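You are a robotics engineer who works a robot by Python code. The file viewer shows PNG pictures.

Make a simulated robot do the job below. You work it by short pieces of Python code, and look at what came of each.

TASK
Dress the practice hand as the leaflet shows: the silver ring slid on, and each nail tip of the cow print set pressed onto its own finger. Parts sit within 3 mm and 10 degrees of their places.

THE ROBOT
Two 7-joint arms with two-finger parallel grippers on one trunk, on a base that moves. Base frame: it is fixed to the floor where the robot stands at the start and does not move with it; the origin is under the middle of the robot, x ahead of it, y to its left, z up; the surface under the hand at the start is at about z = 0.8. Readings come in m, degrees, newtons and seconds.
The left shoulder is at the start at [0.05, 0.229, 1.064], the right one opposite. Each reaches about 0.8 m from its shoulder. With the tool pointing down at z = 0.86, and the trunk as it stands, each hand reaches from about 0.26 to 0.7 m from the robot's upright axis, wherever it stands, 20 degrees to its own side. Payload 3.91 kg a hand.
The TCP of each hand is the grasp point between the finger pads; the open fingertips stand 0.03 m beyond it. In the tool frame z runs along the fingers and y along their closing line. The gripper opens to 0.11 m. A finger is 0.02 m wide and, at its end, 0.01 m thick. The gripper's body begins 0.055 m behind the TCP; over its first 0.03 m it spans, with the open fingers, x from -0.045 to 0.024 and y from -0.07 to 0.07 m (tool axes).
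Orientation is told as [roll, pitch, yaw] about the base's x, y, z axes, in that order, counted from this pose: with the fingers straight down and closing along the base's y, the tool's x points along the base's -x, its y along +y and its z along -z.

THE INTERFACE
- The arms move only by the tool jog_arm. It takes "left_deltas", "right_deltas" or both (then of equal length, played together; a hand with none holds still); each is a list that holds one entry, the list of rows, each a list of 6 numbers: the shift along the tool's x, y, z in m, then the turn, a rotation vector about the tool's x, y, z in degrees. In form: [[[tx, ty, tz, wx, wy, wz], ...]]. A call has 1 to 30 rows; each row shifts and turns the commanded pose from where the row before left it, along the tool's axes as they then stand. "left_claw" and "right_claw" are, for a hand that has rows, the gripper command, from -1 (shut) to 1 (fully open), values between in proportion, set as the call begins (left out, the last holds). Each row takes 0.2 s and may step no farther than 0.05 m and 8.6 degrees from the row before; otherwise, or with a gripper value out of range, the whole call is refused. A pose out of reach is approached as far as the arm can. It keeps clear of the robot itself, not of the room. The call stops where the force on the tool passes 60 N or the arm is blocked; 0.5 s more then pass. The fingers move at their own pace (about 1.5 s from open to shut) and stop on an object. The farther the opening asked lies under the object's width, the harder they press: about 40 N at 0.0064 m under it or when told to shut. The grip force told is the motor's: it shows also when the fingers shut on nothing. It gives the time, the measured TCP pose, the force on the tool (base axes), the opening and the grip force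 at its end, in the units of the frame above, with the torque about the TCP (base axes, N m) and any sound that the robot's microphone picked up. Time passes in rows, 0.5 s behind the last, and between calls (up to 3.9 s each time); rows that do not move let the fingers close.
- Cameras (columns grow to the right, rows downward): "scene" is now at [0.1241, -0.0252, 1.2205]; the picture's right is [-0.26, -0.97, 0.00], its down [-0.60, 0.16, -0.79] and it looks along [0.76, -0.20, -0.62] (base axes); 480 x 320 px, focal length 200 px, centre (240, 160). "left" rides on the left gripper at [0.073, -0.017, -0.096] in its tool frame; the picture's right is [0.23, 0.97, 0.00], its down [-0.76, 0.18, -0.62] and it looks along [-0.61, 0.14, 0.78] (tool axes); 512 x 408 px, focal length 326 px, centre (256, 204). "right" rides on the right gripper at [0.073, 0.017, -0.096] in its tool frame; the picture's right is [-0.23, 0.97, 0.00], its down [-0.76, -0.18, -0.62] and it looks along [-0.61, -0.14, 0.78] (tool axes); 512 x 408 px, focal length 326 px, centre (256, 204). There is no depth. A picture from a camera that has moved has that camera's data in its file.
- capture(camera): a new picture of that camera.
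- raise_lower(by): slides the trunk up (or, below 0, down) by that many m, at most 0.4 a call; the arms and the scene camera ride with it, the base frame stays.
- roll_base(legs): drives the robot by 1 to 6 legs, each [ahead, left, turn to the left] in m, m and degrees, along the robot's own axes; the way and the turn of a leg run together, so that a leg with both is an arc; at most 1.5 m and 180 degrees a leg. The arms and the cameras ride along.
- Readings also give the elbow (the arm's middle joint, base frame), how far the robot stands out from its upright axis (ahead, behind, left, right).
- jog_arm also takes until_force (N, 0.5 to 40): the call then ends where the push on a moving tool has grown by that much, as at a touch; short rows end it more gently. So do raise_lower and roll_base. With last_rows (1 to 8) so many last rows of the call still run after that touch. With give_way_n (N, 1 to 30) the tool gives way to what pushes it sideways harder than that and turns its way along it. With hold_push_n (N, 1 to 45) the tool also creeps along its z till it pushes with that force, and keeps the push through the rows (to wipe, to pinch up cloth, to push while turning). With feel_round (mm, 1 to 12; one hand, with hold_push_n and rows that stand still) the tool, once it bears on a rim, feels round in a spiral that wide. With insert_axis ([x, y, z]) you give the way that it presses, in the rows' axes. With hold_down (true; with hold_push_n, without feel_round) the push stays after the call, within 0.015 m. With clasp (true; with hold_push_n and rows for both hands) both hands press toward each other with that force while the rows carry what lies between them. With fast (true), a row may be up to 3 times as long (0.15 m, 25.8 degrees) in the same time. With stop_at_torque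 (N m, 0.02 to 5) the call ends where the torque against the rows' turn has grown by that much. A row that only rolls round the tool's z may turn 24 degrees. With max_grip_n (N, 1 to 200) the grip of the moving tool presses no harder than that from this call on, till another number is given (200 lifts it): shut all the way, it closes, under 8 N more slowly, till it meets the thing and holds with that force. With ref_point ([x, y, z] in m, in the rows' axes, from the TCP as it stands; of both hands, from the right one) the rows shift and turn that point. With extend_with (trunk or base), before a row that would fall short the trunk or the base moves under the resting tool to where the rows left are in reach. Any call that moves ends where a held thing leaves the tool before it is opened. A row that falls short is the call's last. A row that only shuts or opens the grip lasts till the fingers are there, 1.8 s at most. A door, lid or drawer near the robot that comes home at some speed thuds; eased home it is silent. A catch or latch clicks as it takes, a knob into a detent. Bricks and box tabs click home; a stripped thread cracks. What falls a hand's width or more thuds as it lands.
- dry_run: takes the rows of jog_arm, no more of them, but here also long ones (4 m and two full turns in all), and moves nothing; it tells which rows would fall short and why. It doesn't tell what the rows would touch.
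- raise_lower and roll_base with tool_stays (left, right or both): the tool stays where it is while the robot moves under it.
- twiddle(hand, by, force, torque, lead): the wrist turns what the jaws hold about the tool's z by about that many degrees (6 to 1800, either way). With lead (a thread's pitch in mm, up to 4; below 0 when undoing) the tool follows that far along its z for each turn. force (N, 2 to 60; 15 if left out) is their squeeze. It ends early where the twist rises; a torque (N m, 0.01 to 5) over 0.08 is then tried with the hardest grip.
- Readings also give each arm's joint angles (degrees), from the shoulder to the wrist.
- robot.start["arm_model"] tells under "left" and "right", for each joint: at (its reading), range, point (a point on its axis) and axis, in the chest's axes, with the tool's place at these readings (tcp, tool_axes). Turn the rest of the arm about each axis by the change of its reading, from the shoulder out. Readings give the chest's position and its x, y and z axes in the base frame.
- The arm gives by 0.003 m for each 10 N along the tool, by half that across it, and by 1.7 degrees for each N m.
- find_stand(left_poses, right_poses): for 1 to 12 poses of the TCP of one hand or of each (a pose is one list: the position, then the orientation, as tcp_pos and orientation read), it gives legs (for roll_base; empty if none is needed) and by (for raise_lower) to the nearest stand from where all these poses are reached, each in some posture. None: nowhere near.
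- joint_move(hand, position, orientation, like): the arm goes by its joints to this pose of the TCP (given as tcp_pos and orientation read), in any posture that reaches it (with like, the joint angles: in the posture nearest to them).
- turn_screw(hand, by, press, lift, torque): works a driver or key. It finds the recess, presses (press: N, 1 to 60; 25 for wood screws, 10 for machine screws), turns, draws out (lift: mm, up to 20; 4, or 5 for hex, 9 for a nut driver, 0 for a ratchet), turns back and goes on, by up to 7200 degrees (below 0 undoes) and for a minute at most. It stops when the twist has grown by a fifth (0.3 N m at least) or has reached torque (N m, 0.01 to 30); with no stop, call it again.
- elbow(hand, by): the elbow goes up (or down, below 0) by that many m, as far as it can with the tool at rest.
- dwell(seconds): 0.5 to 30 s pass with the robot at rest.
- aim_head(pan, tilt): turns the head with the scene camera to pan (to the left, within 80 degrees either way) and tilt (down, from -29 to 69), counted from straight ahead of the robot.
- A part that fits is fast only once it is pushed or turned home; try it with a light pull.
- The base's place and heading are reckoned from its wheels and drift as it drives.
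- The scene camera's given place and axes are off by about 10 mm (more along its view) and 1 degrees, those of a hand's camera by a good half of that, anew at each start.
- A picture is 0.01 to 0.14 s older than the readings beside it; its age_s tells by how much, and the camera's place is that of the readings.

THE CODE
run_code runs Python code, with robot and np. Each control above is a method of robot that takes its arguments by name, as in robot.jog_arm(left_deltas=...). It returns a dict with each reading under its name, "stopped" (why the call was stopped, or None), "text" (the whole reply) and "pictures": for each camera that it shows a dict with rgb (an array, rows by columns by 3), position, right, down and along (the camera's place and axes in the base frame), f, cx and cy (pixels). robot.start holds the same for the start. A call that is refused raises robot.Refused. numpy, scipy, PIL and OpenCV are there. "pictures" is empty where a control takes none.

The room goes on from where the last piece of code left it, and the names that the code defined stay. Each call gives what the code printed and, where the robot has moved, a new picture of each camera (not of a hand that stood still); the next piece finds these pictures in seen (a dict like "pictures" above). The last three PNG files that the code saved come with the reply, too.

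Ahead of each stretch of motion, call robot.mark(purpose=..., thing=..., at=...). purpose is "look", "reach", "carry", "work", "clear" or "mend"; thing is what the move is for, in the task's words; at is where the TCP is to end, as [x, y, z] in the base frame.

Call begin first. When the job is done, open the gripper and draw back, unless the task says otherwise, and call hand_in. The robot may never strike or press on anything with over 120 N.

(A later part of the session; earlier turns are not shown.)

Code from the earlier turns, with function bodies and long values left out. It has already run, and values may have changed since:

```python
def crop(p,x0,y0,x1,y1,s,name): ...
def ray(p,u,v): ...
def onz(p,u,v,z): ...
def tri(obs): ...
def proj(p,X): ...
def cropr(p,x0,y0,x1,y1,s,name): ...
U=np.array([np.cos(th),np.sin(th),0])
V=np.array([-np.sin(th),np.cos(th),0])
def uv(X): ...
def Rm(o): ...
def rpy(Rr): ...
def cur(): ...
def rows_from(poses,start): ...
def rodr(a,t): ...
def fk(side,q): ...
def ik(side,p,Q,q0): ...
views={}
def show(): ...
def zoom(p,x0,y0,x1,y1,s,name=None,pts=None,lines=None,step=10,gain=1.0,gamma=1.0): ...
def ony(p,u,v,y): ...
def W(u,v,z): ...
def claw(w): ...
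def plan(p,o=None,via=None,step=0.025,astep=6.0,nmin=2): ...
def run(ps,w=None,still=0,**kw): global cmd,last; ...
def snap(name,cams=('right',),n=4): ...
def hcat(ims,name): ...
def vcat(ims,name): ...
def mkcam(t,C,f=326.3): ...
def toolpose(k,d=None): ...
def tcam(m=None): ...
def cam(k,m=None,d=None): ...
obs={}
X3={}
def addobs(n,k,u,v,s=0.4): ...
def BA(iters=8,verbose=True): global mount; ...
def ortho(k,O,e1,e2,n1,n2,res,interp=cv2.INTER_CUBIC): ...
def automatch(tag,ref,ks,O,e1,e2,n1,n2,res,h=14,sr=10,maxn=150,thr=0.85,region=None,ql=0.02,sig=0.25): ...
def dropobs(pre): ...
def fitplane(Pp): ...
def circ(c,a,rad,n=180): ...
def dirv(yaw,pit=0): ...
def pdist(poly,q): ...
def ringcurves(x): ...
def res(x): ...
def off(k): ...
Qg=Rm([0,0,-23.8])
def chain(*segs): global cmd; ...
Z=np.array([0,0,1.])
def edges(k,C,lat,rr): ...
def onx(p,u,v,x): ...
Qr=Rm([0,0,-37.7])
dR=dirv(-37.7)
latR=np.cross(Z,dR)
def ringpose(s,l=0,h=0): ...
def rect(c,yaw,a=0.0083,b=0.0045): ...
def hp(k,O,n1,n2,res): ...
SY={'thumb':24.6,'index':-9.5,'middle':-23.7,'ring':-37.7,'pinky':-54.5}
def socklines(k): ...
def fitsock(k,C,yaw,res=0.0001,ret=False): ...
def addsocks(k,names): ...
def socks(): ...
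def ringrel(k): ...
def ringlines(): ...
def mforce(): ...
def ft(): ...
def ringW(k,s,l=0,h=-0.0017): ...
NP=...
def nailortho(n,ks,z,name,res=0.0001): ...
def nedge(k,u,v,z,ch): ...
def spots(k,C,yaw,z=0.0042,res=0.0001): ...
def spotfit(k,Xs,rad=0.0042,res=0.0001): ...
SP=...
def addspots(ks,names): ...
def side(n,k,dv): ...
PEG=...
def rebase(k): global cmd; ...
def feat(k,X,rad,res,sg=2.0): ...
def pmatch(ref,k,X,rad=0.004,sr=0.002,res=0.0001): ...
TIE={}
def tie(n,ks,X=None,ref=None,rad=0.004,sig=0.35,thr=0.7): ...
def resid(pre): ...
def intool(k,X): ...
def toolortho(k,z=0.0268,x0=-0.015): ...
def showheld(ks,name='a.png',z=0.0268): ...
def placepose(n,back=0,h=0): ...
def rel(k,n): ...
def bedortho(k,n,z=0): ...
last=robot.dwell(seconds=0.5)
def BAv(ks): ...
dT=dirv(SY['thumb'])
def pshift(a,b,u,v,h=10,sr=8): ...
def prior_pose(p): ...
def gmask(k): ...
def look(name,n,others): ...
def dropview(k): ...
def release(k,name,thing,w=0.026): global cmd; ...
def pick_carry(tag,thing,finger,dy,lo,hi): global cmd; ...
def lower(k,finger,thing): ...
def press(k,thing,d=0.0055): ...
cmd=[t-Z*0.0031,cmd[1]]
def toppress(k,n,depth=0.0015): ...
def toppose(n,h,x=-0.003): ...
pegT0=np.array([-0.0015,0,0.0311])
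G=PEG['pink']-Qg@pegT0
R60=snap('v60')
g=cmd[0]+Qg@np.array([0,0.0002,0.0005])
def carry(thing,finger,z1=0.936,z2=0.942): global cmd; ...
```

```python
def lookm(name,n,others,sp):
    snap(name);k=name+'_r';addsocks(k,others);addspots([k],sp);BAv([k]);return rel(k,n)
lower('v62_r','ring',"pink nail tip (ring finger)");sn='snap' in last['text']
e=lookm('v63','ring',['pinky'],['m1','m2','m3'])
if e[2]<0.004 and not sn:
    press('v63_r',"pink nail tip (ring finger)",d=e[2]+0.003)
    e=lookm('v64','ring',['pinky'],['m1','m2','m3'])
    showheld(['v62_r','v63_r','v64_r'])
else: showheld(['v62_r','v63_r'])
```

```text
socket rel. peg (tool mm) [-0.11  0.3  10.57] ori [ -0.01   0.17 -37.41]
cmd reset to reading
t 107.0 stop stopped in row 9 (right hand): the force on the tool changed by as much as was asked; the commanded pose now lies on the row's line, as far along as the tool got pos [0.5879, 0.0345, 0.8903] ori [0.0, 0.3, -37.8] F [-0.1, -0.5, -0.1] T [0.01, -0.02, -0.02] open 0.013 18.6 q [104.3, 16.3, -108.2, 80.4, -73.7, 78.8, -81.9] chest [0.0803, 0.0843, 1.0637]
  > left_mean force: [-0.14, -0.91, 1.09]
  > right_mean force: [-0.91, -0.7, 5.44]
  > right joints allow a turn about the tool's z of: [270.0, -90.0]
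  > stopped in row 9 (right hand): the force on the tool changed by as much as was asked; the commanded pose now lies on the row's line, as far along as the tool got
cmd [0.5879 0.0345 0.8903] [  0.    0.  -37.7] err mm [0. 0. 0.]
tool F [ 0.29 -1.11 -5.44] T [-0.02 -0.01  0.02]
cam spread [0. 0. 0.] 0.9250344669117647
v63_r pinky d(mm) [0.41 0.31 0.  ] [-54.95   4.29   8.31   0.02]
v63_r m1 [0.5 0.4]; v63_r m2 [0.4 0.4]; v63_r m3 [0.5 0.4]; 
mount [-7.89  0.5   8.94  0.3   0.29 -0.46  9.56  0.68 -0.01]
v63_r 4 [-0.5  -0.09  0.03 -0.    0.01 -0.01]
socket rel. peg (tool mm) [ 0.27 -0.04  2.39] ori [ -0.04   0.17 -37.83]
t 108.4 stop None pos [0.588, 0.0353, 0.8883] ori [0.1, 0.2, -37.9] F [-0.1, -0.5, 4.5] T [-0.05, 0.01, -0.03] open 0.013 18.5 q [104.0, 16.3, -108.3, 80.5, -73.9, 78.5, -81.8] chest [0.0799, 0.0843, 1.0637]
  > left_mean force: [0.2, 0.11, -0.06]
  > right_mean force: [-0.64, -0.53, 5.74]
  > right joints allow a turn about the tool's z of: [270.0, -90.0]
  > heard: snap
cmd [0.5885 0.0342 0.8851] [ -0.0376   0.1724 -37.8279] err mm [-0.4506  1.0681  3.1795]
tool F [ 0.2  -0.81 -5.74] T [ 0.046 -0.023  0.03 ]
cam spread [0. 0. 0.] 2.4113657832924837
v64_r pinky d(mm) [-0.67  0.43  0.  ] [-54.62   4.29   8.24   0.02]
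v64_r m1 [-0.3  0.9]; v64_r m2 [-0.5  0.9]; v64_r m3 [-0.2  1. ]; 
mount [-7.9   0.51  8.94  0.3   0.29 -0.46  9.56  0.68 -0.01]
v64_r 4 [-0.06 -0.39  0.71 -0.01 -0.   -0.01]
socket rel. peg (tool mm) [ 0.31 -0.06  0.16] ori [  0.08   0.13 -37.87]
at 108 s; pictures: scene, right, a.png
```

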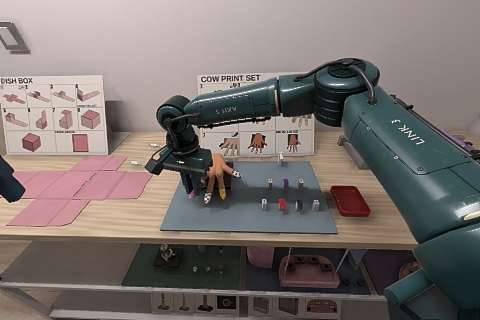

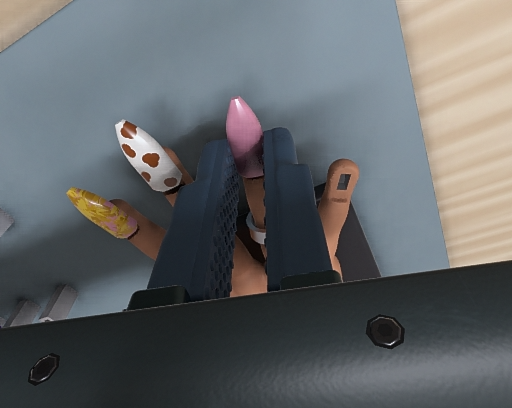

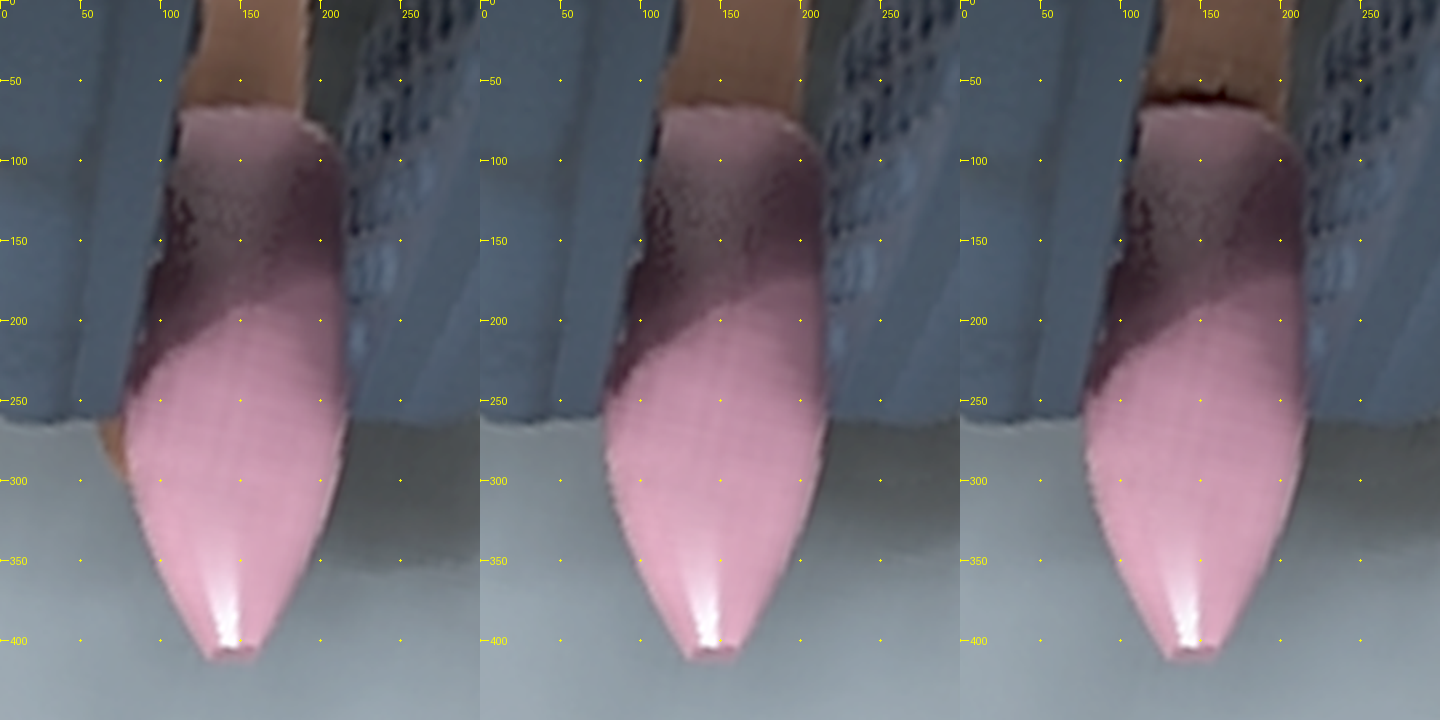

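```python
def pull(thing,d):
    Q=cmd[1];g=cmd[0].copy();robot.mark(purpose="work",thing=thing+" (light pull)",at=list(last['right_tcp_pos']))
    run([(g+Z*d*i/3,Q) for i in (1,2,3)],still=3);ft();return mforce()[2]
fz=pull("pink nail tip",0.0045)
e=lookm('v65','ring',['pinky'],['m1','m2','m3'])
if fz<-1 and e[2]<0.001:
    dropview('v64_r')
    B=release('v65_r','v66',"pink nail tip (ring finger)",w=0.024)
    addsocks('v66_r',['pinky']);addspots(['v66_r'],['m1','m2','m3']);BAv(['v66_r']);rebase('v66_r')
    PEG['black']=W(0.5158,-0.0072,0.837);NP['black']=tuple(uv(PEG['black'])[:2])
    Cw=PEG['black']-Qg@pegT0+Z*0.02
    robot.mark(purpose="reach",thing="black nail tip (little finger)",at=[float(x) for x in Cw])
    run(plan(Cw,Qg,via=[B+Z*0.012-0.02*V,Cw+Z*0.035+0.015*V],step=0.028))
    R67=snap('v67')
    for n in ('t_black_tip','t_black_base','t_red_tip','t_red_base','t_purple_tip','t59_yp','t46_red','t46_black'): tie(n,['v67_r'],thr=.6)
    BAv(['v67_r']);print(intool('v67_r',PEG['black'])*1000)
    hcat([nailortho('black',['v67_r'],0.8395,None),nailortho('cow',['v67_r'],0.837,None),nailortho('brown',['v67_r'],0.837,None),zoom(views['v66_r'],200,60,320,260,4,lines=ringW('v66_r',0.042),gamma=.7)],'a.png')
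```

```text
t 109.7 stop None pos [0.5881, 0.0353, 0.8883] ori [0.0, 0.4, -37.9] F [-0.5, 0.0, -4.6] T [0.03, 0.0, 0.01] open 0.013 18.7 q [104.1, 16.3, -108.2, 80.5, -73.8, 78.6, -81.9] chest [0.0806, 0.0843, 1.0637]
  > left_mean force: [-0.05, -0.23, 0.09]
  > right_mean force: [0.3, 0.35, -4.46]
  > right joints allow a turn about the tool's z of: [270.0, -90.0]
cmd [0.5885 0.0342 0.8896] [ -0.0376   0.1724 -37.8279] err mm [-0.3506  1.0681 -1.3205]
tool F [-0.04  0.46  4.46] T [-0.024  0.018 -0.01 ]
cam spread [0. 0. 0.] 2.9427992876838234
v65_r pinky d(mm) [0.04 0.59 0.  ] [-54.94   4.29   8.33   0.02]
v65_r m1 [-0.   0.4]; v65_r m2 [-0.   0.4]; v65_r m3 [-0.   0.3]; 
mount [-7.9   0.51  8.95  0.3   0.29 -0.46  9.56  0.68 -0.01]
v65_r 4 [-0.11 -0.53 -0.23 -0.01 -0.01 -0.02]
socket rel. peg (tool mm) [ 0.23 -0.06  0.29] ori [ -0.     0.26 -37.84]
t 111.5 stop None pos [0.5884, 0.0339, 0.9077] ori [0.1, 0.3, -37.9] F [0.6, 0.2, 0.6] T [-0.01, -0.02, 0.01] open 0.0241 0.1 q [105.6, 16.5, -107.0, 80.2, -72.7, 80.6, -82.2] chest [0.0802, 0.0844, 1.0637]
  > right joints allow a turn about the tool's z of: [270.0, -90.0]
cmd [0.5885 0.0343 0.9077] [ -0.0045   0.2608 -37.8416] err mm [-0.083  -0.3577 -0.0325]
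cam spread [0. 0. 0.] 1.0607383578431373
v66_r pinky d(mm) [-0.15  0.12  0.  ] [-54.39   4.16   8.02   0.15]
v66_r m1 [0.1 0.1]; v66_r m2 [0.1 0.1]; v66_r m3 [0.1 0.2]; 
mount [-7.9   0.51  8.95  0.3   0.29 -0.46  9.56  0.68 -0.01]
v66_r 4 [-0.14 -0.07  0.29  0.01 -0.02 -0.05]
t 114.1 stop None pos [0.4685, -0.2147, 0.8874] ori [-0.2, -0.3, -23.6] F [0.8, -0.6, 0.3] T [0.02, -0.03, -0.01] open 0.0241 0.1 q [113.8, 67.9, -114.8, 119.0, -83.9, 83.6, -107.6] chest [0.0802, 0.0844, 1.0634]
  > right joints allow a turn about the tool's z of: [280.0, -60.0]
cmd [ 0.4677 -0.2141  0.8881] [  0.    0.  -23.8] err mm [ 0.8418 -0.5689 -0.7   ]
cam spread [0. 0. 0.] 2.476779513888889
t_black_tip ['v67 0.82 [ 0.4 -0.1]']
t_black_base ['v67 0.78 [0.4 0.6]']
t_red_tip ['v67 0.84 [0.5 0.4]']
t_red_base ['v67 0.82 [0.4 0.3]']
t59_yp ['v67 0.73 [ 0.1 -0.1]']
t46_red ['v67 0.68 [-0.1 -0.1]']
t46_black ['v67 0.67 [ 0.1 -0.2]']
mount [-7.91  0.5   8.93  0.29  0.3  -0.46  9.56  0.68 -0.01]
v67_r 7 [-0.13 -0.01 -0.08 -0.01 -0.01 -0.02]
[-0.2616 -0.2405 51.6843]
at 114 s; pictures: scene, right, a.png
```

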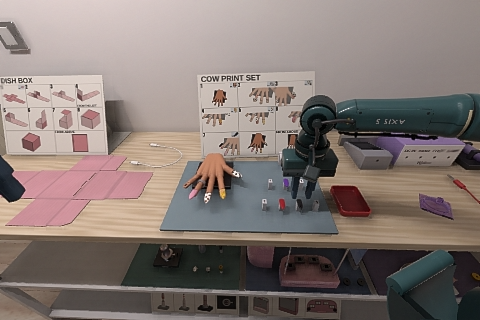

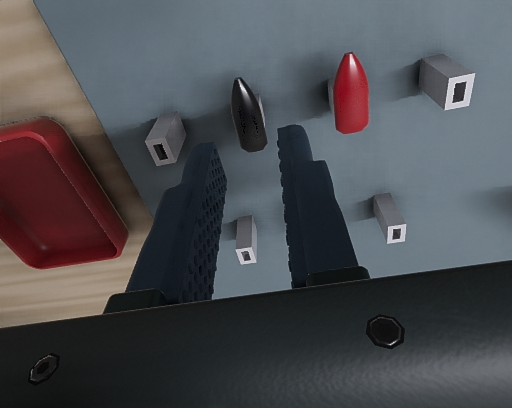

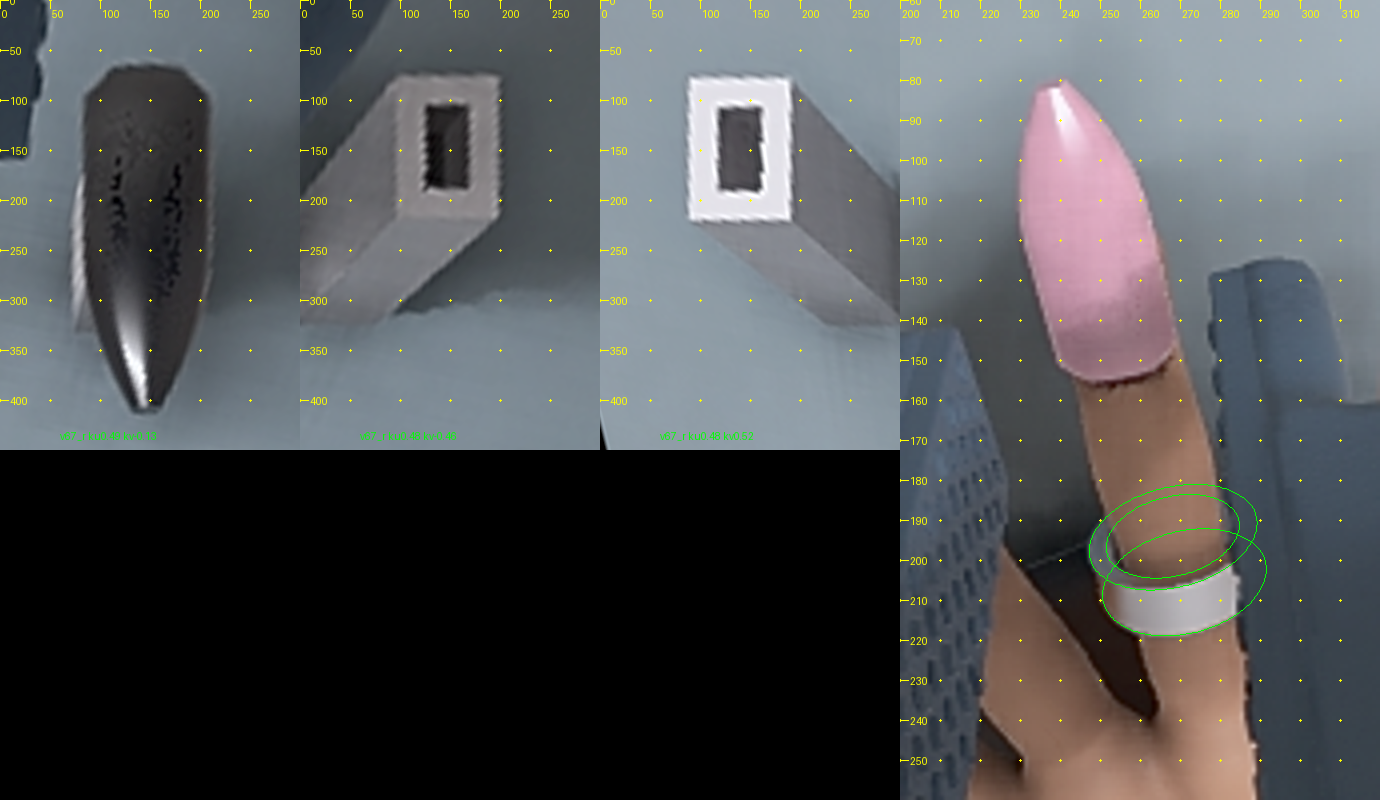

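```python
obs['s_pinky'].pop('v66_r')
PEG['black']=W(0.5162,-0.0071,0.837);pegT0=np.array([-0.0015,0,0.0313])
rebase('v67_r');G=PEG['black']-Qg@pegT0
robot.mark(purpose="reach",thing="black nail tip (little finger)",at=[float(x) for x in G])
run(plan(G,Qg,step=0.009),w=0.021)
R68=snap('v68')
T67=[('t67_bt',PEG['black']-0.024*U+Z*0.002,.004),('t67_rt',PEG['red']-0.024*U+Z*0.002,.004),('t67_cp',W(0.5162,-0.0522,0.837),.0055),('t67_bp',W(0.5162,0.083,0.837),.0055),('t67_pp',W(0.596,0.0612,0.837),.0055)]
for nm,X,rad in T67: tie(nm,['v68_r']+{'t67_cp':['v37_r'],'t67_bp':['v55_r'],'t67_pp':['v62_r']}.get(nm,[]),X,'v67_r',rad=rad,thr=.6,sig=.25)
BAv(['v67_r','v68_r']);resid('t67');print(intool('v68_r',PEG['black'])*1000,fk('right',R68['q'])[0])
showheld(['v35_r','v61_r','v68_r'])
```

```text
t 115.2 stop None pos [0.4677, -0.2151, 0.868] ori [0.2, 0.3, -23.5] F [0.0, -0.6, 0.5] T [-0.01, 0.02, 0.01] open 0.0209 0.1 q [111.1, 68.1, -115.7, 118.9, -85.8, 80.9, -107.8] chest [0.0802, 0.0843, 1.0634]
  > right joints allow a turn about the tool's z of: [280.0, -60.0]
cmd [ 0.4681 -0.2142  0.8683] [  0.    0.  -23.8] err mm [-0.3646 -0.899  -0.3   ]
cam spread [0. 0. 0.] 2.535775377859477
t67_bt ['v68 0.95 [-0.1 -0. ]']
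t67_rt ['v68 0.94 [-0.2 -0.1]']
t67_cp ['v68 0.82 [-0.  0.]']
t67_bp ['v68 0.86 [-0.2  0. ]', 'v55 0.64 [ 0.  -0.9]']
t67_pp ['v68 0.84 [-0.2  0.1]', 'v62 0.63 [-0.5 -0.8]']
mount [-7.88  0.52  8.95  0.3   0.28 -0.45  9.56  0.68 -0.02]
v67_r 12 [-0.11 -0.02 -0.12 -0.01  0.01  0.  ]
v68_r 5 [ 0.09 -0.05  0.01 -0.   -0.   -0.03]
t67_bt [ 0.4919 -0.007   0.8398] {'v67': (-0.0, 0.0), 'v68': (0.0, -0.0)}
t67_rt [0.4924 0.0376 0.8378] {'v67': (-0.0, 0.0), 'v68': (0.0, -0.0)}
t67_cp [ 0.516  -0.052   0.8374] {'v67': (0.0, 0.0), 'v68': (-0.0, -0.0)}
t67_bp [0.5159 0.0826 0.8376] {'v67': (0.0, 0.0), 'v68': (-0.0, 0.0), 'v55': (0.0, -0.0)}
t67_pp [0.5952 0.061  0.8376] {'v67': (0.0, -0.1), 'v68': (-0.0, 0.0), 'v62': (0.0, 0.1)}
[-1.3343  0.1858 31.4864] [ 0.3868 -0.2991 -0.1958]
at 115 s; pictures: scene, right, a.png
```

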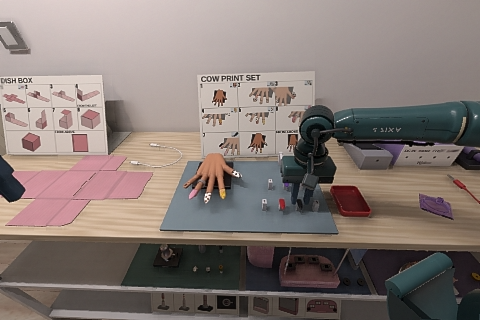

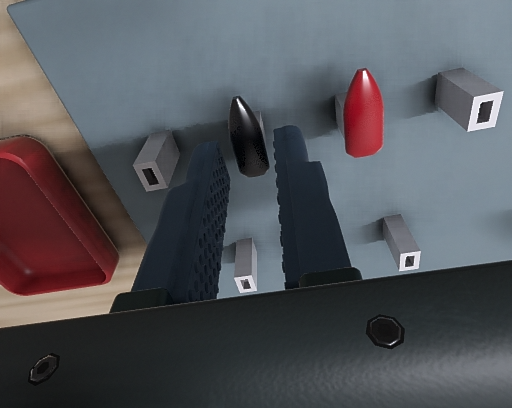

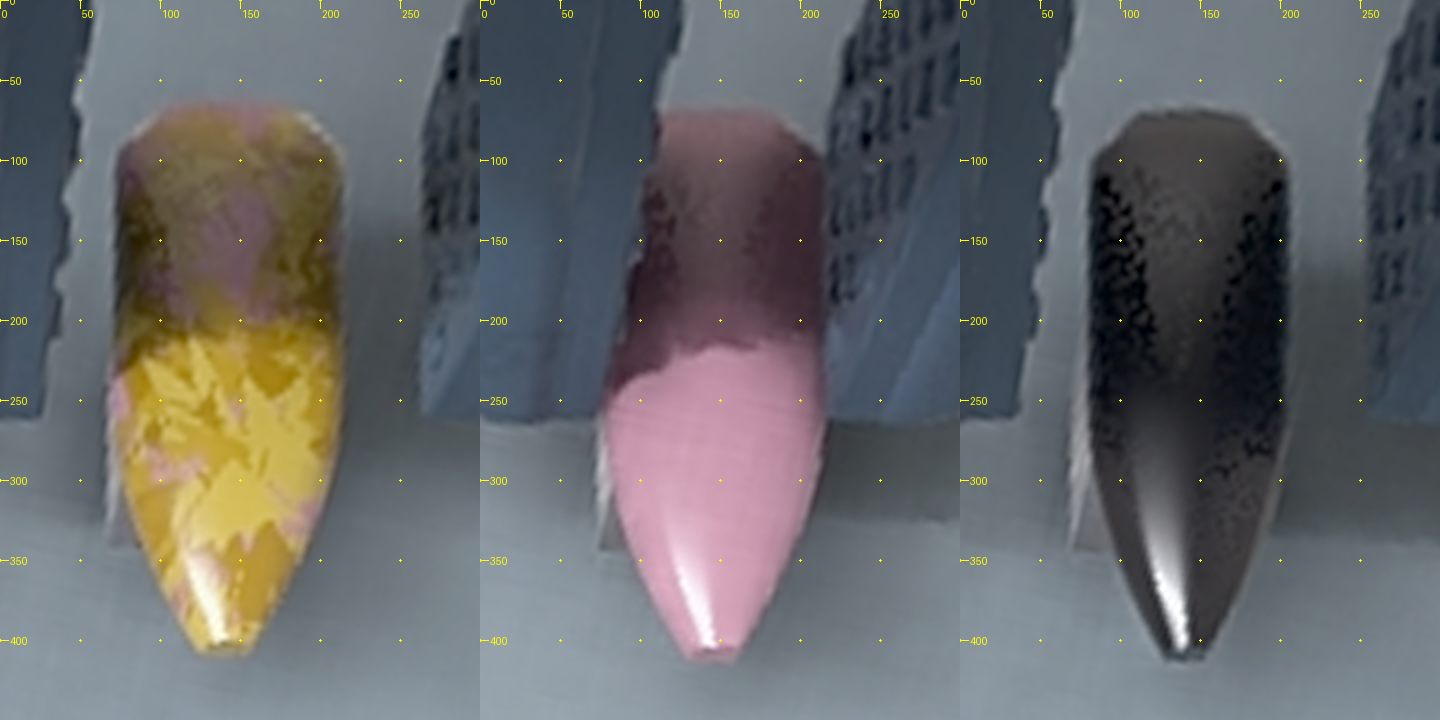

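```python
g=cmd[0]+Qg@np.array([0,0.0003,0])
run([(g,Qg)],w=0.0,still=3,max_grip_n=20);ft();snap('v69')
pegT=np.array([-0.0011,-0.00005,0.0315]);SY['pinky']=-54.2
if 0.0105<last['right_opening']<0.013 and carry("black nail tip (little finger)",'pinky',0.93,0.94):
    snap('v70');addspots(['v70_r'],['m1','m2','m3'])
    tie('n_pink',['v70_r','v65_r'],X3['s_ring']-dR*0.024+Z*0.002,'v66_r',thr=.6,sig=.5)
    BAv(['v70_r']);rel('v70_r','pinky')
    hcat([zoom(toolortho(k),0,0,300,450,1.6,step=50,gamma=.7) for k in ('v62_r','v70_r')]+[bedortho('v70_r','ring',0.0025)],'a.png')
```

```text
t 116.5 stop None pos [0.4675, -0.215, 0.8681] ori [0.3, 0.3, -23.8] F [0.1, 0.8, -0.6] T [0.0, -0.02, 0.0] open 0.0116 20.6 q [111.0, 68.2, -115.6, 118.9, -85.7, 80.9, -107.4] chest [0.0802, 0.0843, 1.0634]
  > left_mean force: [-0.29, 0.0, 0.17]
  > right_mean force: [0.22, 0.22, 0.0]
  > right joints allow a turn about the tool's z of: [280.0, -60.0]
cmd [ 0.4682 -0.2139  0.8683] [  0.    0.  -23.8] err mm [-0.6856 -1.0735 -0.2   ]
tool F [-0.11  0.29  0.  ] T [-0.008 -0.018  0.   ]
cam spread [0. 0. 0.] 2.4731557010825163
[[515.0, -7.0, 871.0], [515.0, -7.0, 875.0], [515.0, -7.0, 880.0], [515.0, -2.0, 890.0], [517.0, 9.0, 899.0], [519.0, 25.0, 905.0], [521.0, 43.0, 910.0], [524.0, 63.0, 915.0], [527.0, 85.0, 918.0], [530.0, 108.0, 921.0], [533.0, 132.0, 923.0], [536.0, 156.0, 924.0], [539.0, 180.0, 924.0], [542.0, 203.0, 924.0], [545.0, 225.0, 923.0], [547.0, 246.0, 921.0], [550.0, 265.0, 918.0], [552.0, 281.0, 913.0], [554.0, 294.0, 907.0], [554.0, 300.0, 898.0]]
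every row is in reach
t 120.9 stop None pos [0.627, 0.0502, 0.9005] ori [0.2, 0.6, -54.2] F [0.0, 0.2, -0.3] T [-0.01, -0.01, 0.02] open 0.0116 20.3 q [102.8, 9.6, -107.6, 65.6, -71.5, 81.2, -73.1] chest [0.0803, 0.0844, 1.0634]
  > right joints allow a turn about the tool's z of: [260.0, -100.0]
cmd [0.6281 0.0504 0.898 ] [  0.    0.  -54.2] err mm [-1.0876 -0.1544  2.5111]
cam spread [0. 0. 0.] 2.877213222528595
v70_r m1 [ 0.2 -0.9]; v70_r m2 [ 0.2 -0.5]; v70_r m3 [ 0.1 -0.5]; 
n_pink ['v70 0.68 [-0.3 -0.4]', 'v65 0.91 [-0.   0.1]']
mount [-7.89  0.51  8.94  0.3   0.29 -0.45  9.56  0.68 -0.02]
v70_r 4 [-0.1   0.15 -0.38  0.01 -0.01 -0.02]
socket rel. peg (tool mm) [-0.05 -0.58 10.82] ori [  0.24   0.56 -54.24]
at 121 s; pictures: scene, right, a.png
```

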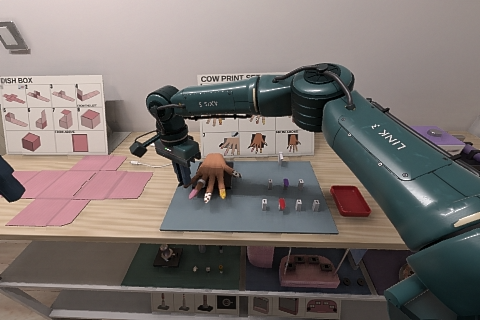

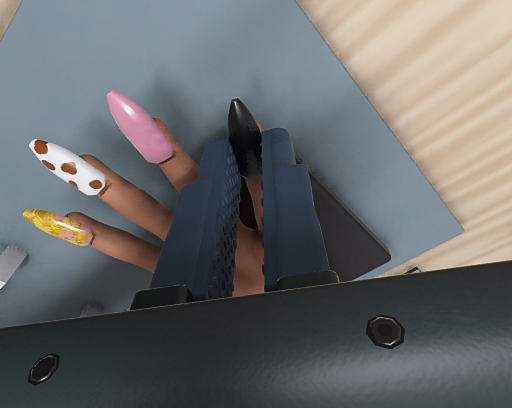

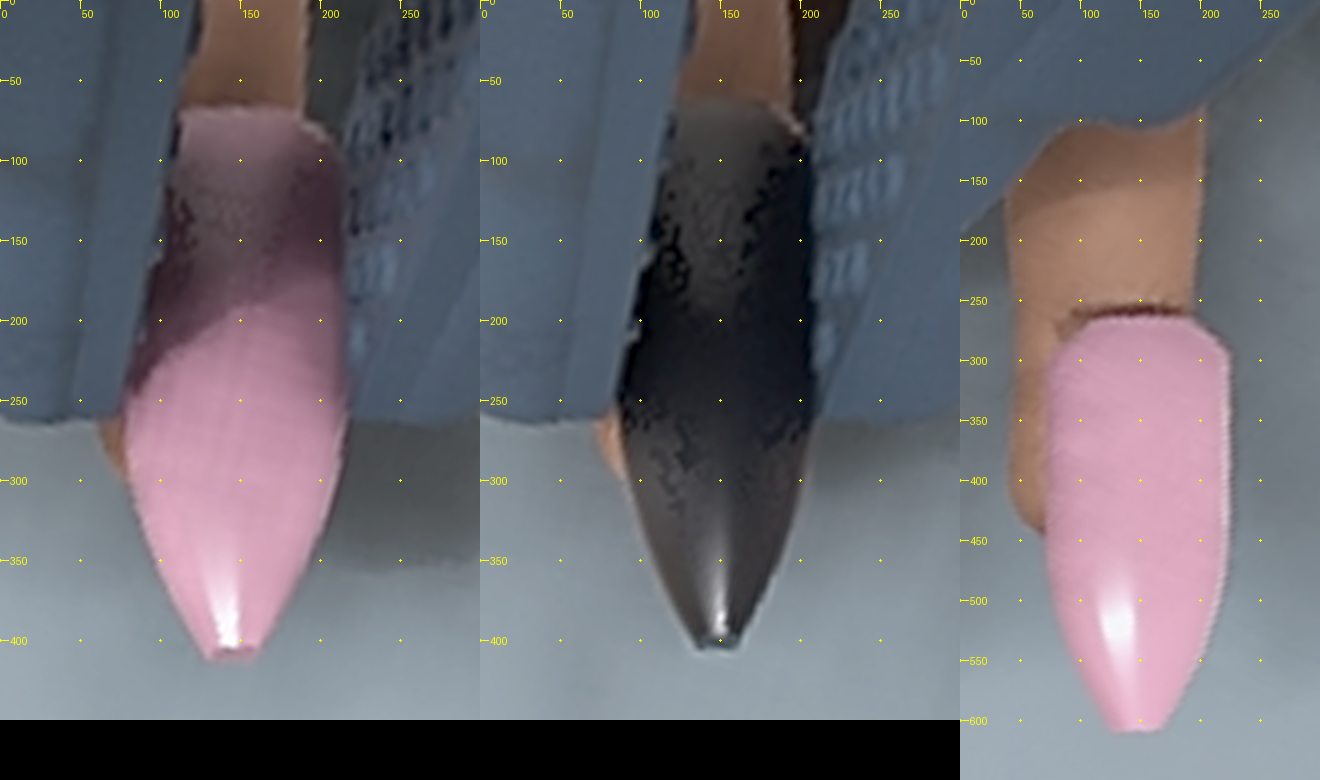

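```python
print(pshift('v68_r','v69_r',237,101,h=6),pshift('v69_r','v70_r',237,103,h=6))
pegT=np.array([-0.00155,-0.0001,0.0315])
lower('v70_r','pinky',"black nail tip (little finger)");sn='snap' in last['text']
def lookp(name):
    snap(name);k=name+'_r';addspots([k],['m1','m2','m3']);tie('n_pink',[k],thr=.6);BAv([k]);return rel(k,'pinky')
e=lookp('v71')
if e[2]<0.004 and not sn:
    press('v71_r',"black nail tip (little finger)",d=e[2]+0.003)
    e=lookp('v72')
    showheld(['v70_r','v71_r','v72_r'])
else: showheld(['v70_r','v71_r'])
```

```text
(-1.25, 2.5, 0.98) (-1.0, 0.625, 0.78)
socket rel. peg (tool mm) [ 0.4  -0.53 10.82] ori [  0.24   0.56 -54.24]
cmd reset to reading
t 123.1 stop stopped in row 8 (right hand): the force on the tool changed by as much as was asked; the commanded pose now lies on the row's line, as far along as the tool got pos [0.6275, 0.0507, 0.8899] ori [0.1, 0.3, -54.3] F [0.7, 1.1, -0.6] T [0.02, -0.03, -0.03] open 0.0116 20.0 q [102.0, 9.5, -108.0, 65.9, -72.2, 80.5, -72.8] chest [0.0803, 0.0844, 1.0633]
  > right joints allow a turn about the tool's z of: [260.0, -100.0]
  > stopped in row 8 (right hand): the force on the tool changed by as much as was asked; the commanded pose now lies on the row's line, as far along as the tool got
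cmd [0.6275 0.0507 0.8899] [  0.    0.  -54.2] err mm [0. 0. 0.]
tool F [0.48 1.21 0.6 ] T [-0.036 -0.001  0.03 ]
cam spread [0. 0. 0.] 2.3203619664011437
v71_r m1 [-0.3  0.2]; v71_r m2 [-0.3  0.4]; 
n_pink ['v71 0.69 [-0.5  0.6]']
mount [-7.89  0.51  8.95  0.3   0.29 -0.46  9.56  0.68 -0.02]
v71_r 3 [ 0.15 -0.42 -0.02  0.   -0.01  0.  ]
socket rel. peg (tool mm) [0.7  0.29 1.79] ori [  0.12   0.23 -54.23]
t 124.5 stop None pos [0.6278, 0.0508, 0.8885] ori [0.2, 0.2, -54.3] F [-0.4, -1.0, 4.4] T [-0.03, -0.02, -0.02] open 0.0116 20.3 q [101.8, 9.5, -108.0, 65.8, -72.4, 80.3, -72.8] chest [0.0799, 0.0843, 1.0634]
  > left_mean force: [-0.27, -0.57, 0.23]
  > right_mean force: [0.3, -1.02, 4.95]
  > right joints allow a turn about the tool's z of: [260.0, -100.0]
cmd [0.6281 0.0499 0.885 ] [  0.1164   0.2349 -54.2289] err mm [-0.262   0.9347  3.5015]
tool F [-0.98 -0.34 -4.95] T [ 0.001 -0.036  0.02 ]
cam spread [0. 0. 0.] 2.7544854856004903
v72_r m1 [0.  0.8]; v72_r m2 [-0.1  1. ]; v72_r m3 [-0.1  0.9]; 
n_pink ['v72 0.70 [-0.1  1.1]']
mount [-7.9   0.52  8.95  0.3   0.29 -0.46  9.56  0.68 -0.02]
v72_r 4 [-0.2  -0.54  0.22 -0.01  0.01  0.01]
socket rel. peg (tool mm) [1.04 0.2  0.5 ] ori [  0.18   0.24 -54.25]
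at 125 s; pictures: scene, right, a.png
```

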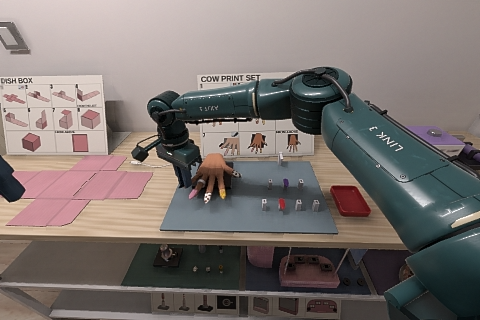

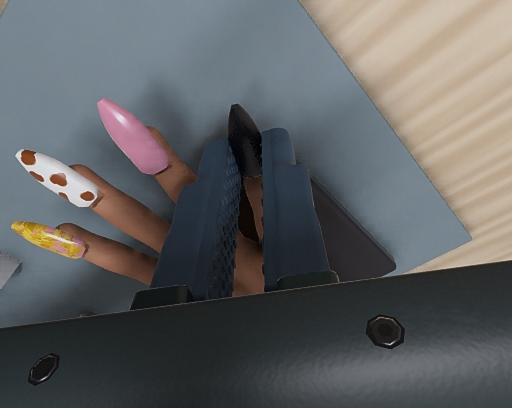

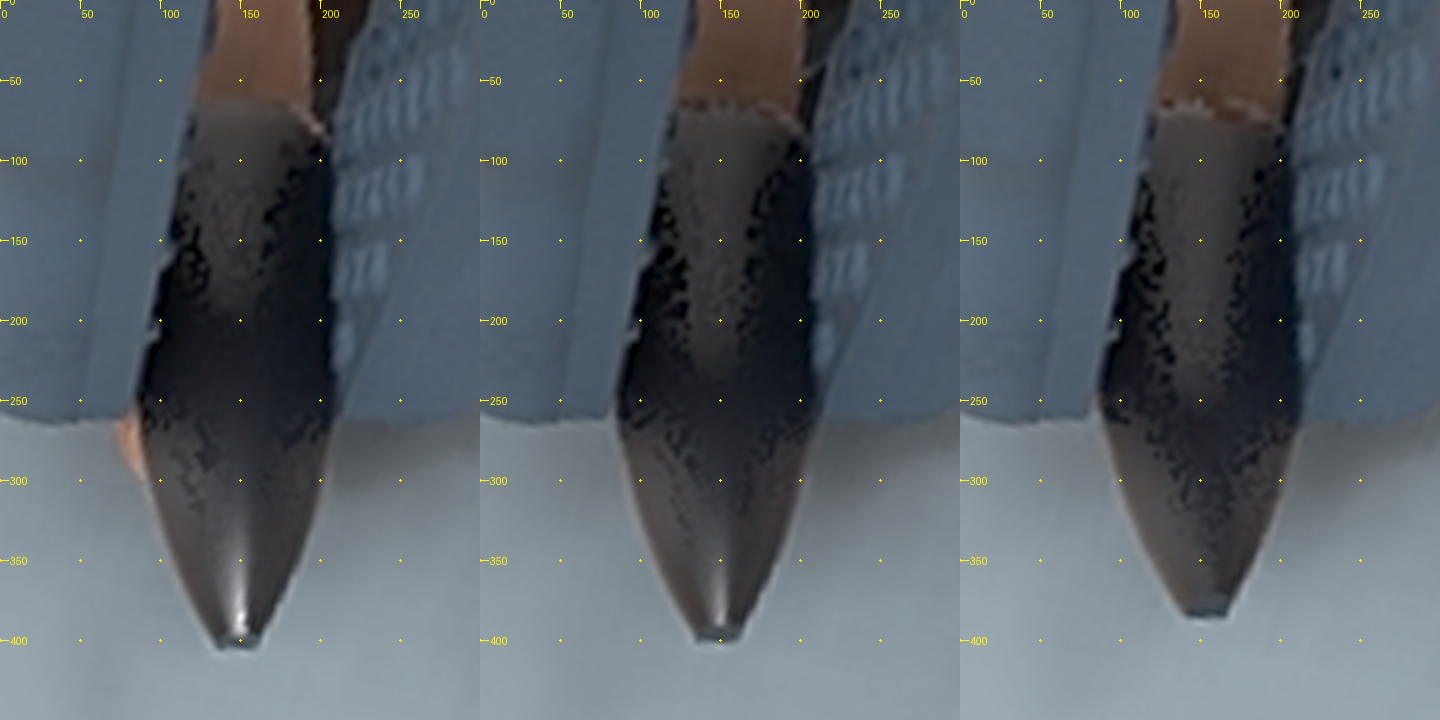

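```python
Q=cmd[1];g=cmd[0].copy();A=g+Z*0.0027;dP=dirv(SY['pinky'])
B=A+Z*0.012-dP*0.0003
robot.mark(purpose="work",thing="black nail tip (little finger)",at=[float(x) for x in B])
run([(A,Q)])
run([(A,Q),(A+Z*0.004,Q),(B,Q)],w=0.019)
pegT=np.array([-0.0022,0,0.03])
e=lookp('v73')
hcat([bedortho(k,'pinky',0.0025) for k in ('v71_r','v72_r','v73_r')],'a.png');
```

```text
t 124.9 stop None pos [0.6279, 0.0508, 0.8885] ori [0.1, 0.3, -54.3] F [0.2, -0.7, -1.1] T [-0.04, -0.01, -0.01] open 0.0116 19.5 q [101.9, 9.5, -108.0, 65.8, -72.4, 80.4, -72.8] chest [0.0803, 0.0844, 1.0633]
  > right joints allow a turn about the tool's z of: [260.0, -100.0]
cmd [0.6281 0.0499 0.8877] [  0.1164   0.2349 -54.2289] err mm [-0.162   0.9347  0.8015]
t 126.2 stop None pos [0.6265, 0.0502, 0.8987] ori [0.1, 0.3, -54.3] F [-0.7, 0.2, 0.4] T [-0.01, -0.01, 0.01] open 0.0188 0.1 q [102.9, 9.7, -107.4, 66.0, -71.8, 81.6, -72.8] chest [0.0802, 0.0843, 1.0634]
  > right joints allow a turn about the tool's z of: [260.0, -100.0]
cmd [0.6279 0.0501 0.8997] [  0.1164   0.2349 -54.2289] err mm [-1.3865  0.0914 -0.9985]
cam spread [0. 0. 0.] 2.362694035947712
v73_r m1 [0.1 0. ]; v73_r m2 [0.  0.1]; v73_r m3 [0.1 0.2]; 
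n_pink ['v73 0.70 [-0.1  0.2]']
mount [-7.9   0.52  8.96  0.3   0.29 -0.45  9.56  0.68 -0.02]
v73_r 4 [-0.05  0.04  0.11 -0.    0.   -0.01]
socket rel. peg (tool mm) [ 0.92  1.07 13.75] ori [  0.05   0.25 -54.2 ]
at 126 s; pictures: scene, right, a.png
```

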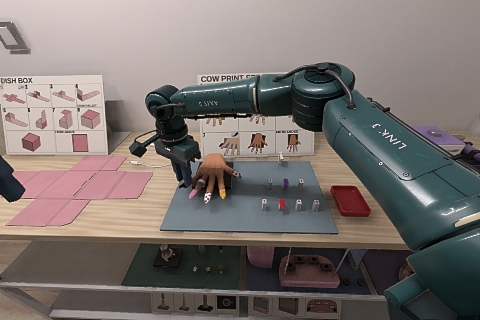

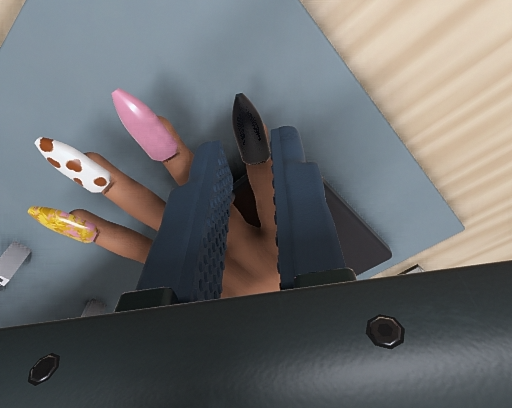

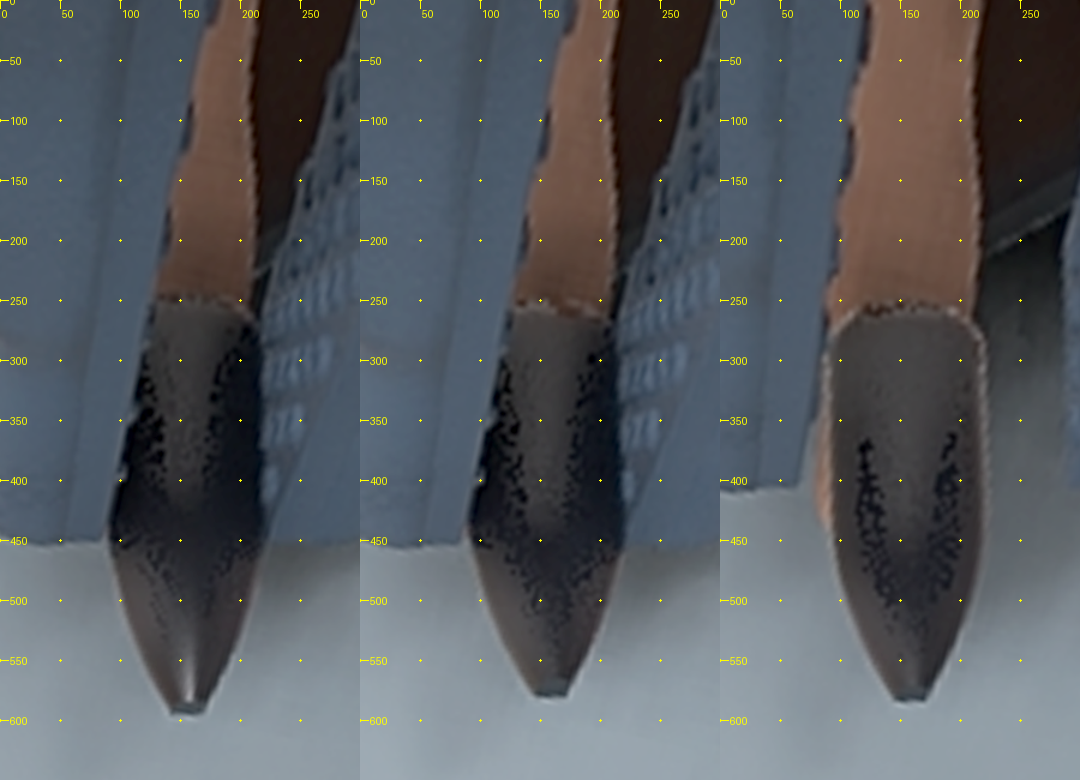

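```python
robot.mark(purpose="work",thing="black nail tip (little finger)",at=[float(x) for x in toppose('pinky',0.005)[0]])
run([],w=0.0,still=1)
e=rel('v73_r','pinky');d=toolpose('v73_r')[1]@(e*[0.5,0.7,1]);Q=cmd[1]
A=cmd[0]+np.array([d[0],d[1],0]);B=A+Z*(d[2]+0.0015)
run([(A+(B-A)*i/8,Q) for i in range(1,9)],still=2);ft()
e=lookp('v74')
hcat([bedortho(k,'pinky',0.0025) for k in ('v73_r','v74_r')],'a.png');
```

```text
t 127.3 stop None pos [0.627, 0.0497, 0.9006] ori [0.1, 0.3, -54.3] F [0.0, 0.5, 0.4] T [0.02, -0.02, -0.02] open 0.0 30.6 q [102.9, 9.7, -107.4, 66.0, -71.9, 81.5, -72.8] chest [0.0802, 0.0843, 1.0634]
  > left_mean force: [-0.14, -0.17, -0.02]
  > right_mean force: [-0.25, 0.29, -0.16]
  > right joints allow a turn about the tool's z of: [260.0, -100.0]
cmd [0.6279 0.0501 0.8997] [  0.1164   0.2349 -54.2289] err mm [-0.8865 -0.4086  0.9015]
socket rel. peg (tool mm) [ 0.92  1.07 13.75] ori [  0.05   0.25 -54.2 ]
t 129.4 stop None pos [0.6278, 0.0511, 0.8915] ori [0.2, 0.3, -54.3] F [-0.9, -0.4, 5.1] T [-0.03, 0.03, 0.01] open 0.0 30.8 q [102.0, 9.3, -107.6, 65.5, -72.4, 80.8, -72.8] chest [0.0798, 0.0843, 1.0634]
  > left_mean force: [0.05, -0.42, 0.02]
  > right_mean force: [-0.99, -0.36, 5.5]
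  > right joints allow a turn about the tool's z of: [260.0, -100.0]
  > heard: snap
cmd [0.6282 0.051  0.8875] [  0.1164   0.2349 -54.2289] err mm [-0.4008  0.1257  4.0473]
tool F [ 0.31 -1.   -5.5 ] T [ 0.042 -0.007 -0.01 ]
cam spread [0. 0. 0.] 9.203405841503267
v74_r m1 [0.4 0.3]; v74_r m2 [0.4 0.4]; 
n_pink ['v74 0.67 [0.2 0.4]']
mount [-7.9   0.53  8.96  0.31  0.29 -0.45  9.56  0.68 -0.02]
v74_r 3 [-0.37 -0.02  0.12 -0.    0.01 -0.02]
socket rel. peg (tool mm) [ 0.26 -1.14  5.74] ori [  0.21   0.27 -54.29]
at 129 s; pictures: scene, right, a.png
```

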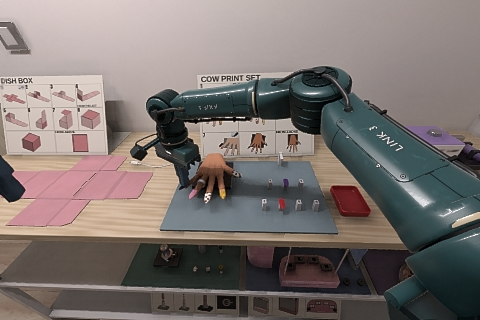

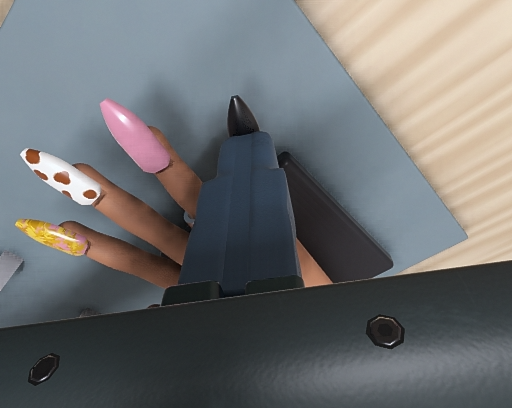

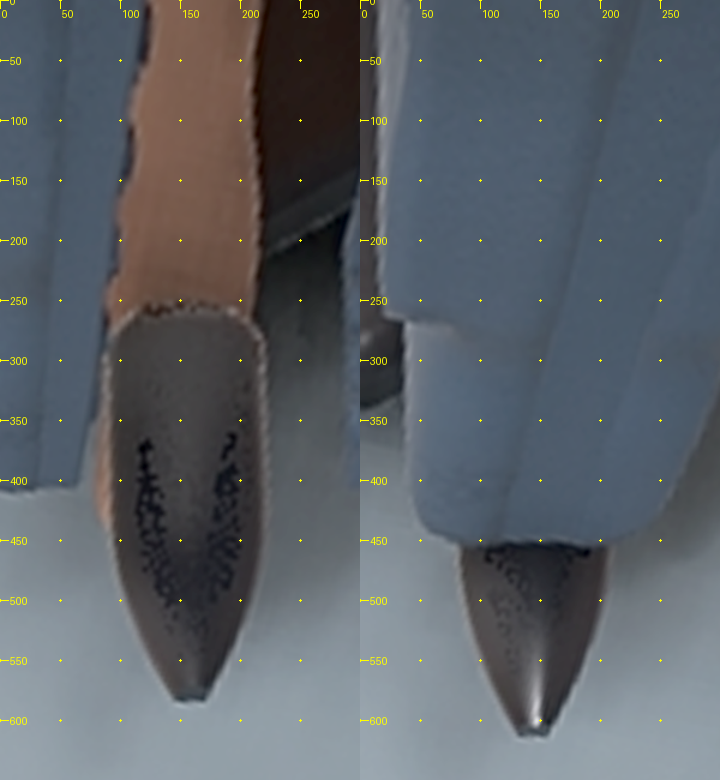

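```python
t,Q=toolpose('v74_r');cmd=[t-Z*0.0035,cmd[1]]
def padpose(s_front,l,h):
    C=X3['s_ring']-Z*0.003+dR*s_front+latR*l+Z*h;return C-Qr@np.array([-0.00957,0,0.03])
def padrel(k):
    t,Q=toolpose(k);e=t+Q@np.array([-0.00957,0,0.03])-(X3['s_ring']-Z*0.003);e=np.array([e@dR,e@latR,e[2]]);print('pad front corner s,l,h',np.round(e*1000,2),np.round(rpy(Q),2));return e
A=cmd[0]+Z*0.011;H=padpose(0.0428,0.0006,0.016)
robot.mark(purpose="reach",thing="silver ring",at=[float(x) for x in padpose(0.0428,0.0006,0.0032)])
run(plan(A,step=0.006))
run(plan(H,Qr,via=[A+Z*0.012,H+Z*0.012],step=0.012),w=0.0235)
def lookr(name):
    snap(name);k=name+'_r';addspots([k],['m1','m2','m3']);tie('n_pink',[k],thr=.6)
    for n in ('n_pinkb','n_blackt','n_yel'):
        if n in TIE: tie(n,[k],thr=.6)
    BAv([k]);return padrel(k)
tie('n_pinkb',[],X3['s_ring']+dR*0.007+Z*0.0035,'v66_r',rad=0.007,sig=.4)
tie('n_yel',['v62_r'],X3['s_index']-dirv(SY['index'])*0.004+Z*0.0045,'v66_r',thr=.5,sig=.3)
e=lookr('v75')
hcat([zoom(views['v75_r'],200,110,320,230,6,lines=ringW('v75_r',0.042),gamma=.7),bedortho('v75_r','pinky',0.0025),bedortho('v75_r','ring',0.0025)],'a.png');
```

```text
t 130.2 stop None pos [0.6288, 0.0514, 0.8999] ori [0.1, 0.3, -54.3] F [1.1, 0.7, -0.3] T [0.0, 0.0, -0.02] open 0.0 30.5 q [102.6, 9.4, -107.2, 65.4, -72.0, 81.7, -72.9] chest [0.0803, 0.0843, 1.0633]
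  > right joints allow a turn about the tool's z of: [260.0, -100.0]
cmd [0.6285 0.0515 0.8997] [  0.1164   0.2349 -54.2289] err mm [ 0.2628 -0.0743  0.2474]
t 131.4 stop None pos [0.6159, 0.0131, 0.8984] ori [0.2, 0.2, -37.4] F [-0.2, -1.1, 0.5] T [0.03, -0.04, 0.02] open 0.024 0.1 q [103.1, 17.1, -106.5, 74.3, -74.3, 81.5, -88.4] chest [0.0802, 0.0843, 1.0634]
  > right joints allow a turn about the tool's z of: [270.0, -80.0]
cmd [0.6159 0.0138 0.8994] [  0.    0.  -37.7] err mm [ 0.0161 -0.6939 -0.9921]
n_yel ['v62 0.81 [ 0.1 -0.2]']
cam spread [0. 0. 0.] 1.0049594056372548
v75_r m1 [-0.3  0.5]; v75_r m2 [-0.3  0.4]; v75_r m3 [-0.2  0.4]; 
n_pinkb ['v75 0.75 [-0.4  0.4]']
n_yel ['v75 0.80 [-0.4  0.5]']
mount [-7.91  0.53  8.96  0.31  0.29 -0.45  9.56  0.67 -0.03]
v75_r 5 [ 0.14 -0.34  0.29 -0.01  0.01  0.  ]
pad front corner s,l,h [43.51  0.42 15.38] [  0.12   0.12 -37.42]
at 131 s; pictures: scene, right, a.png
```

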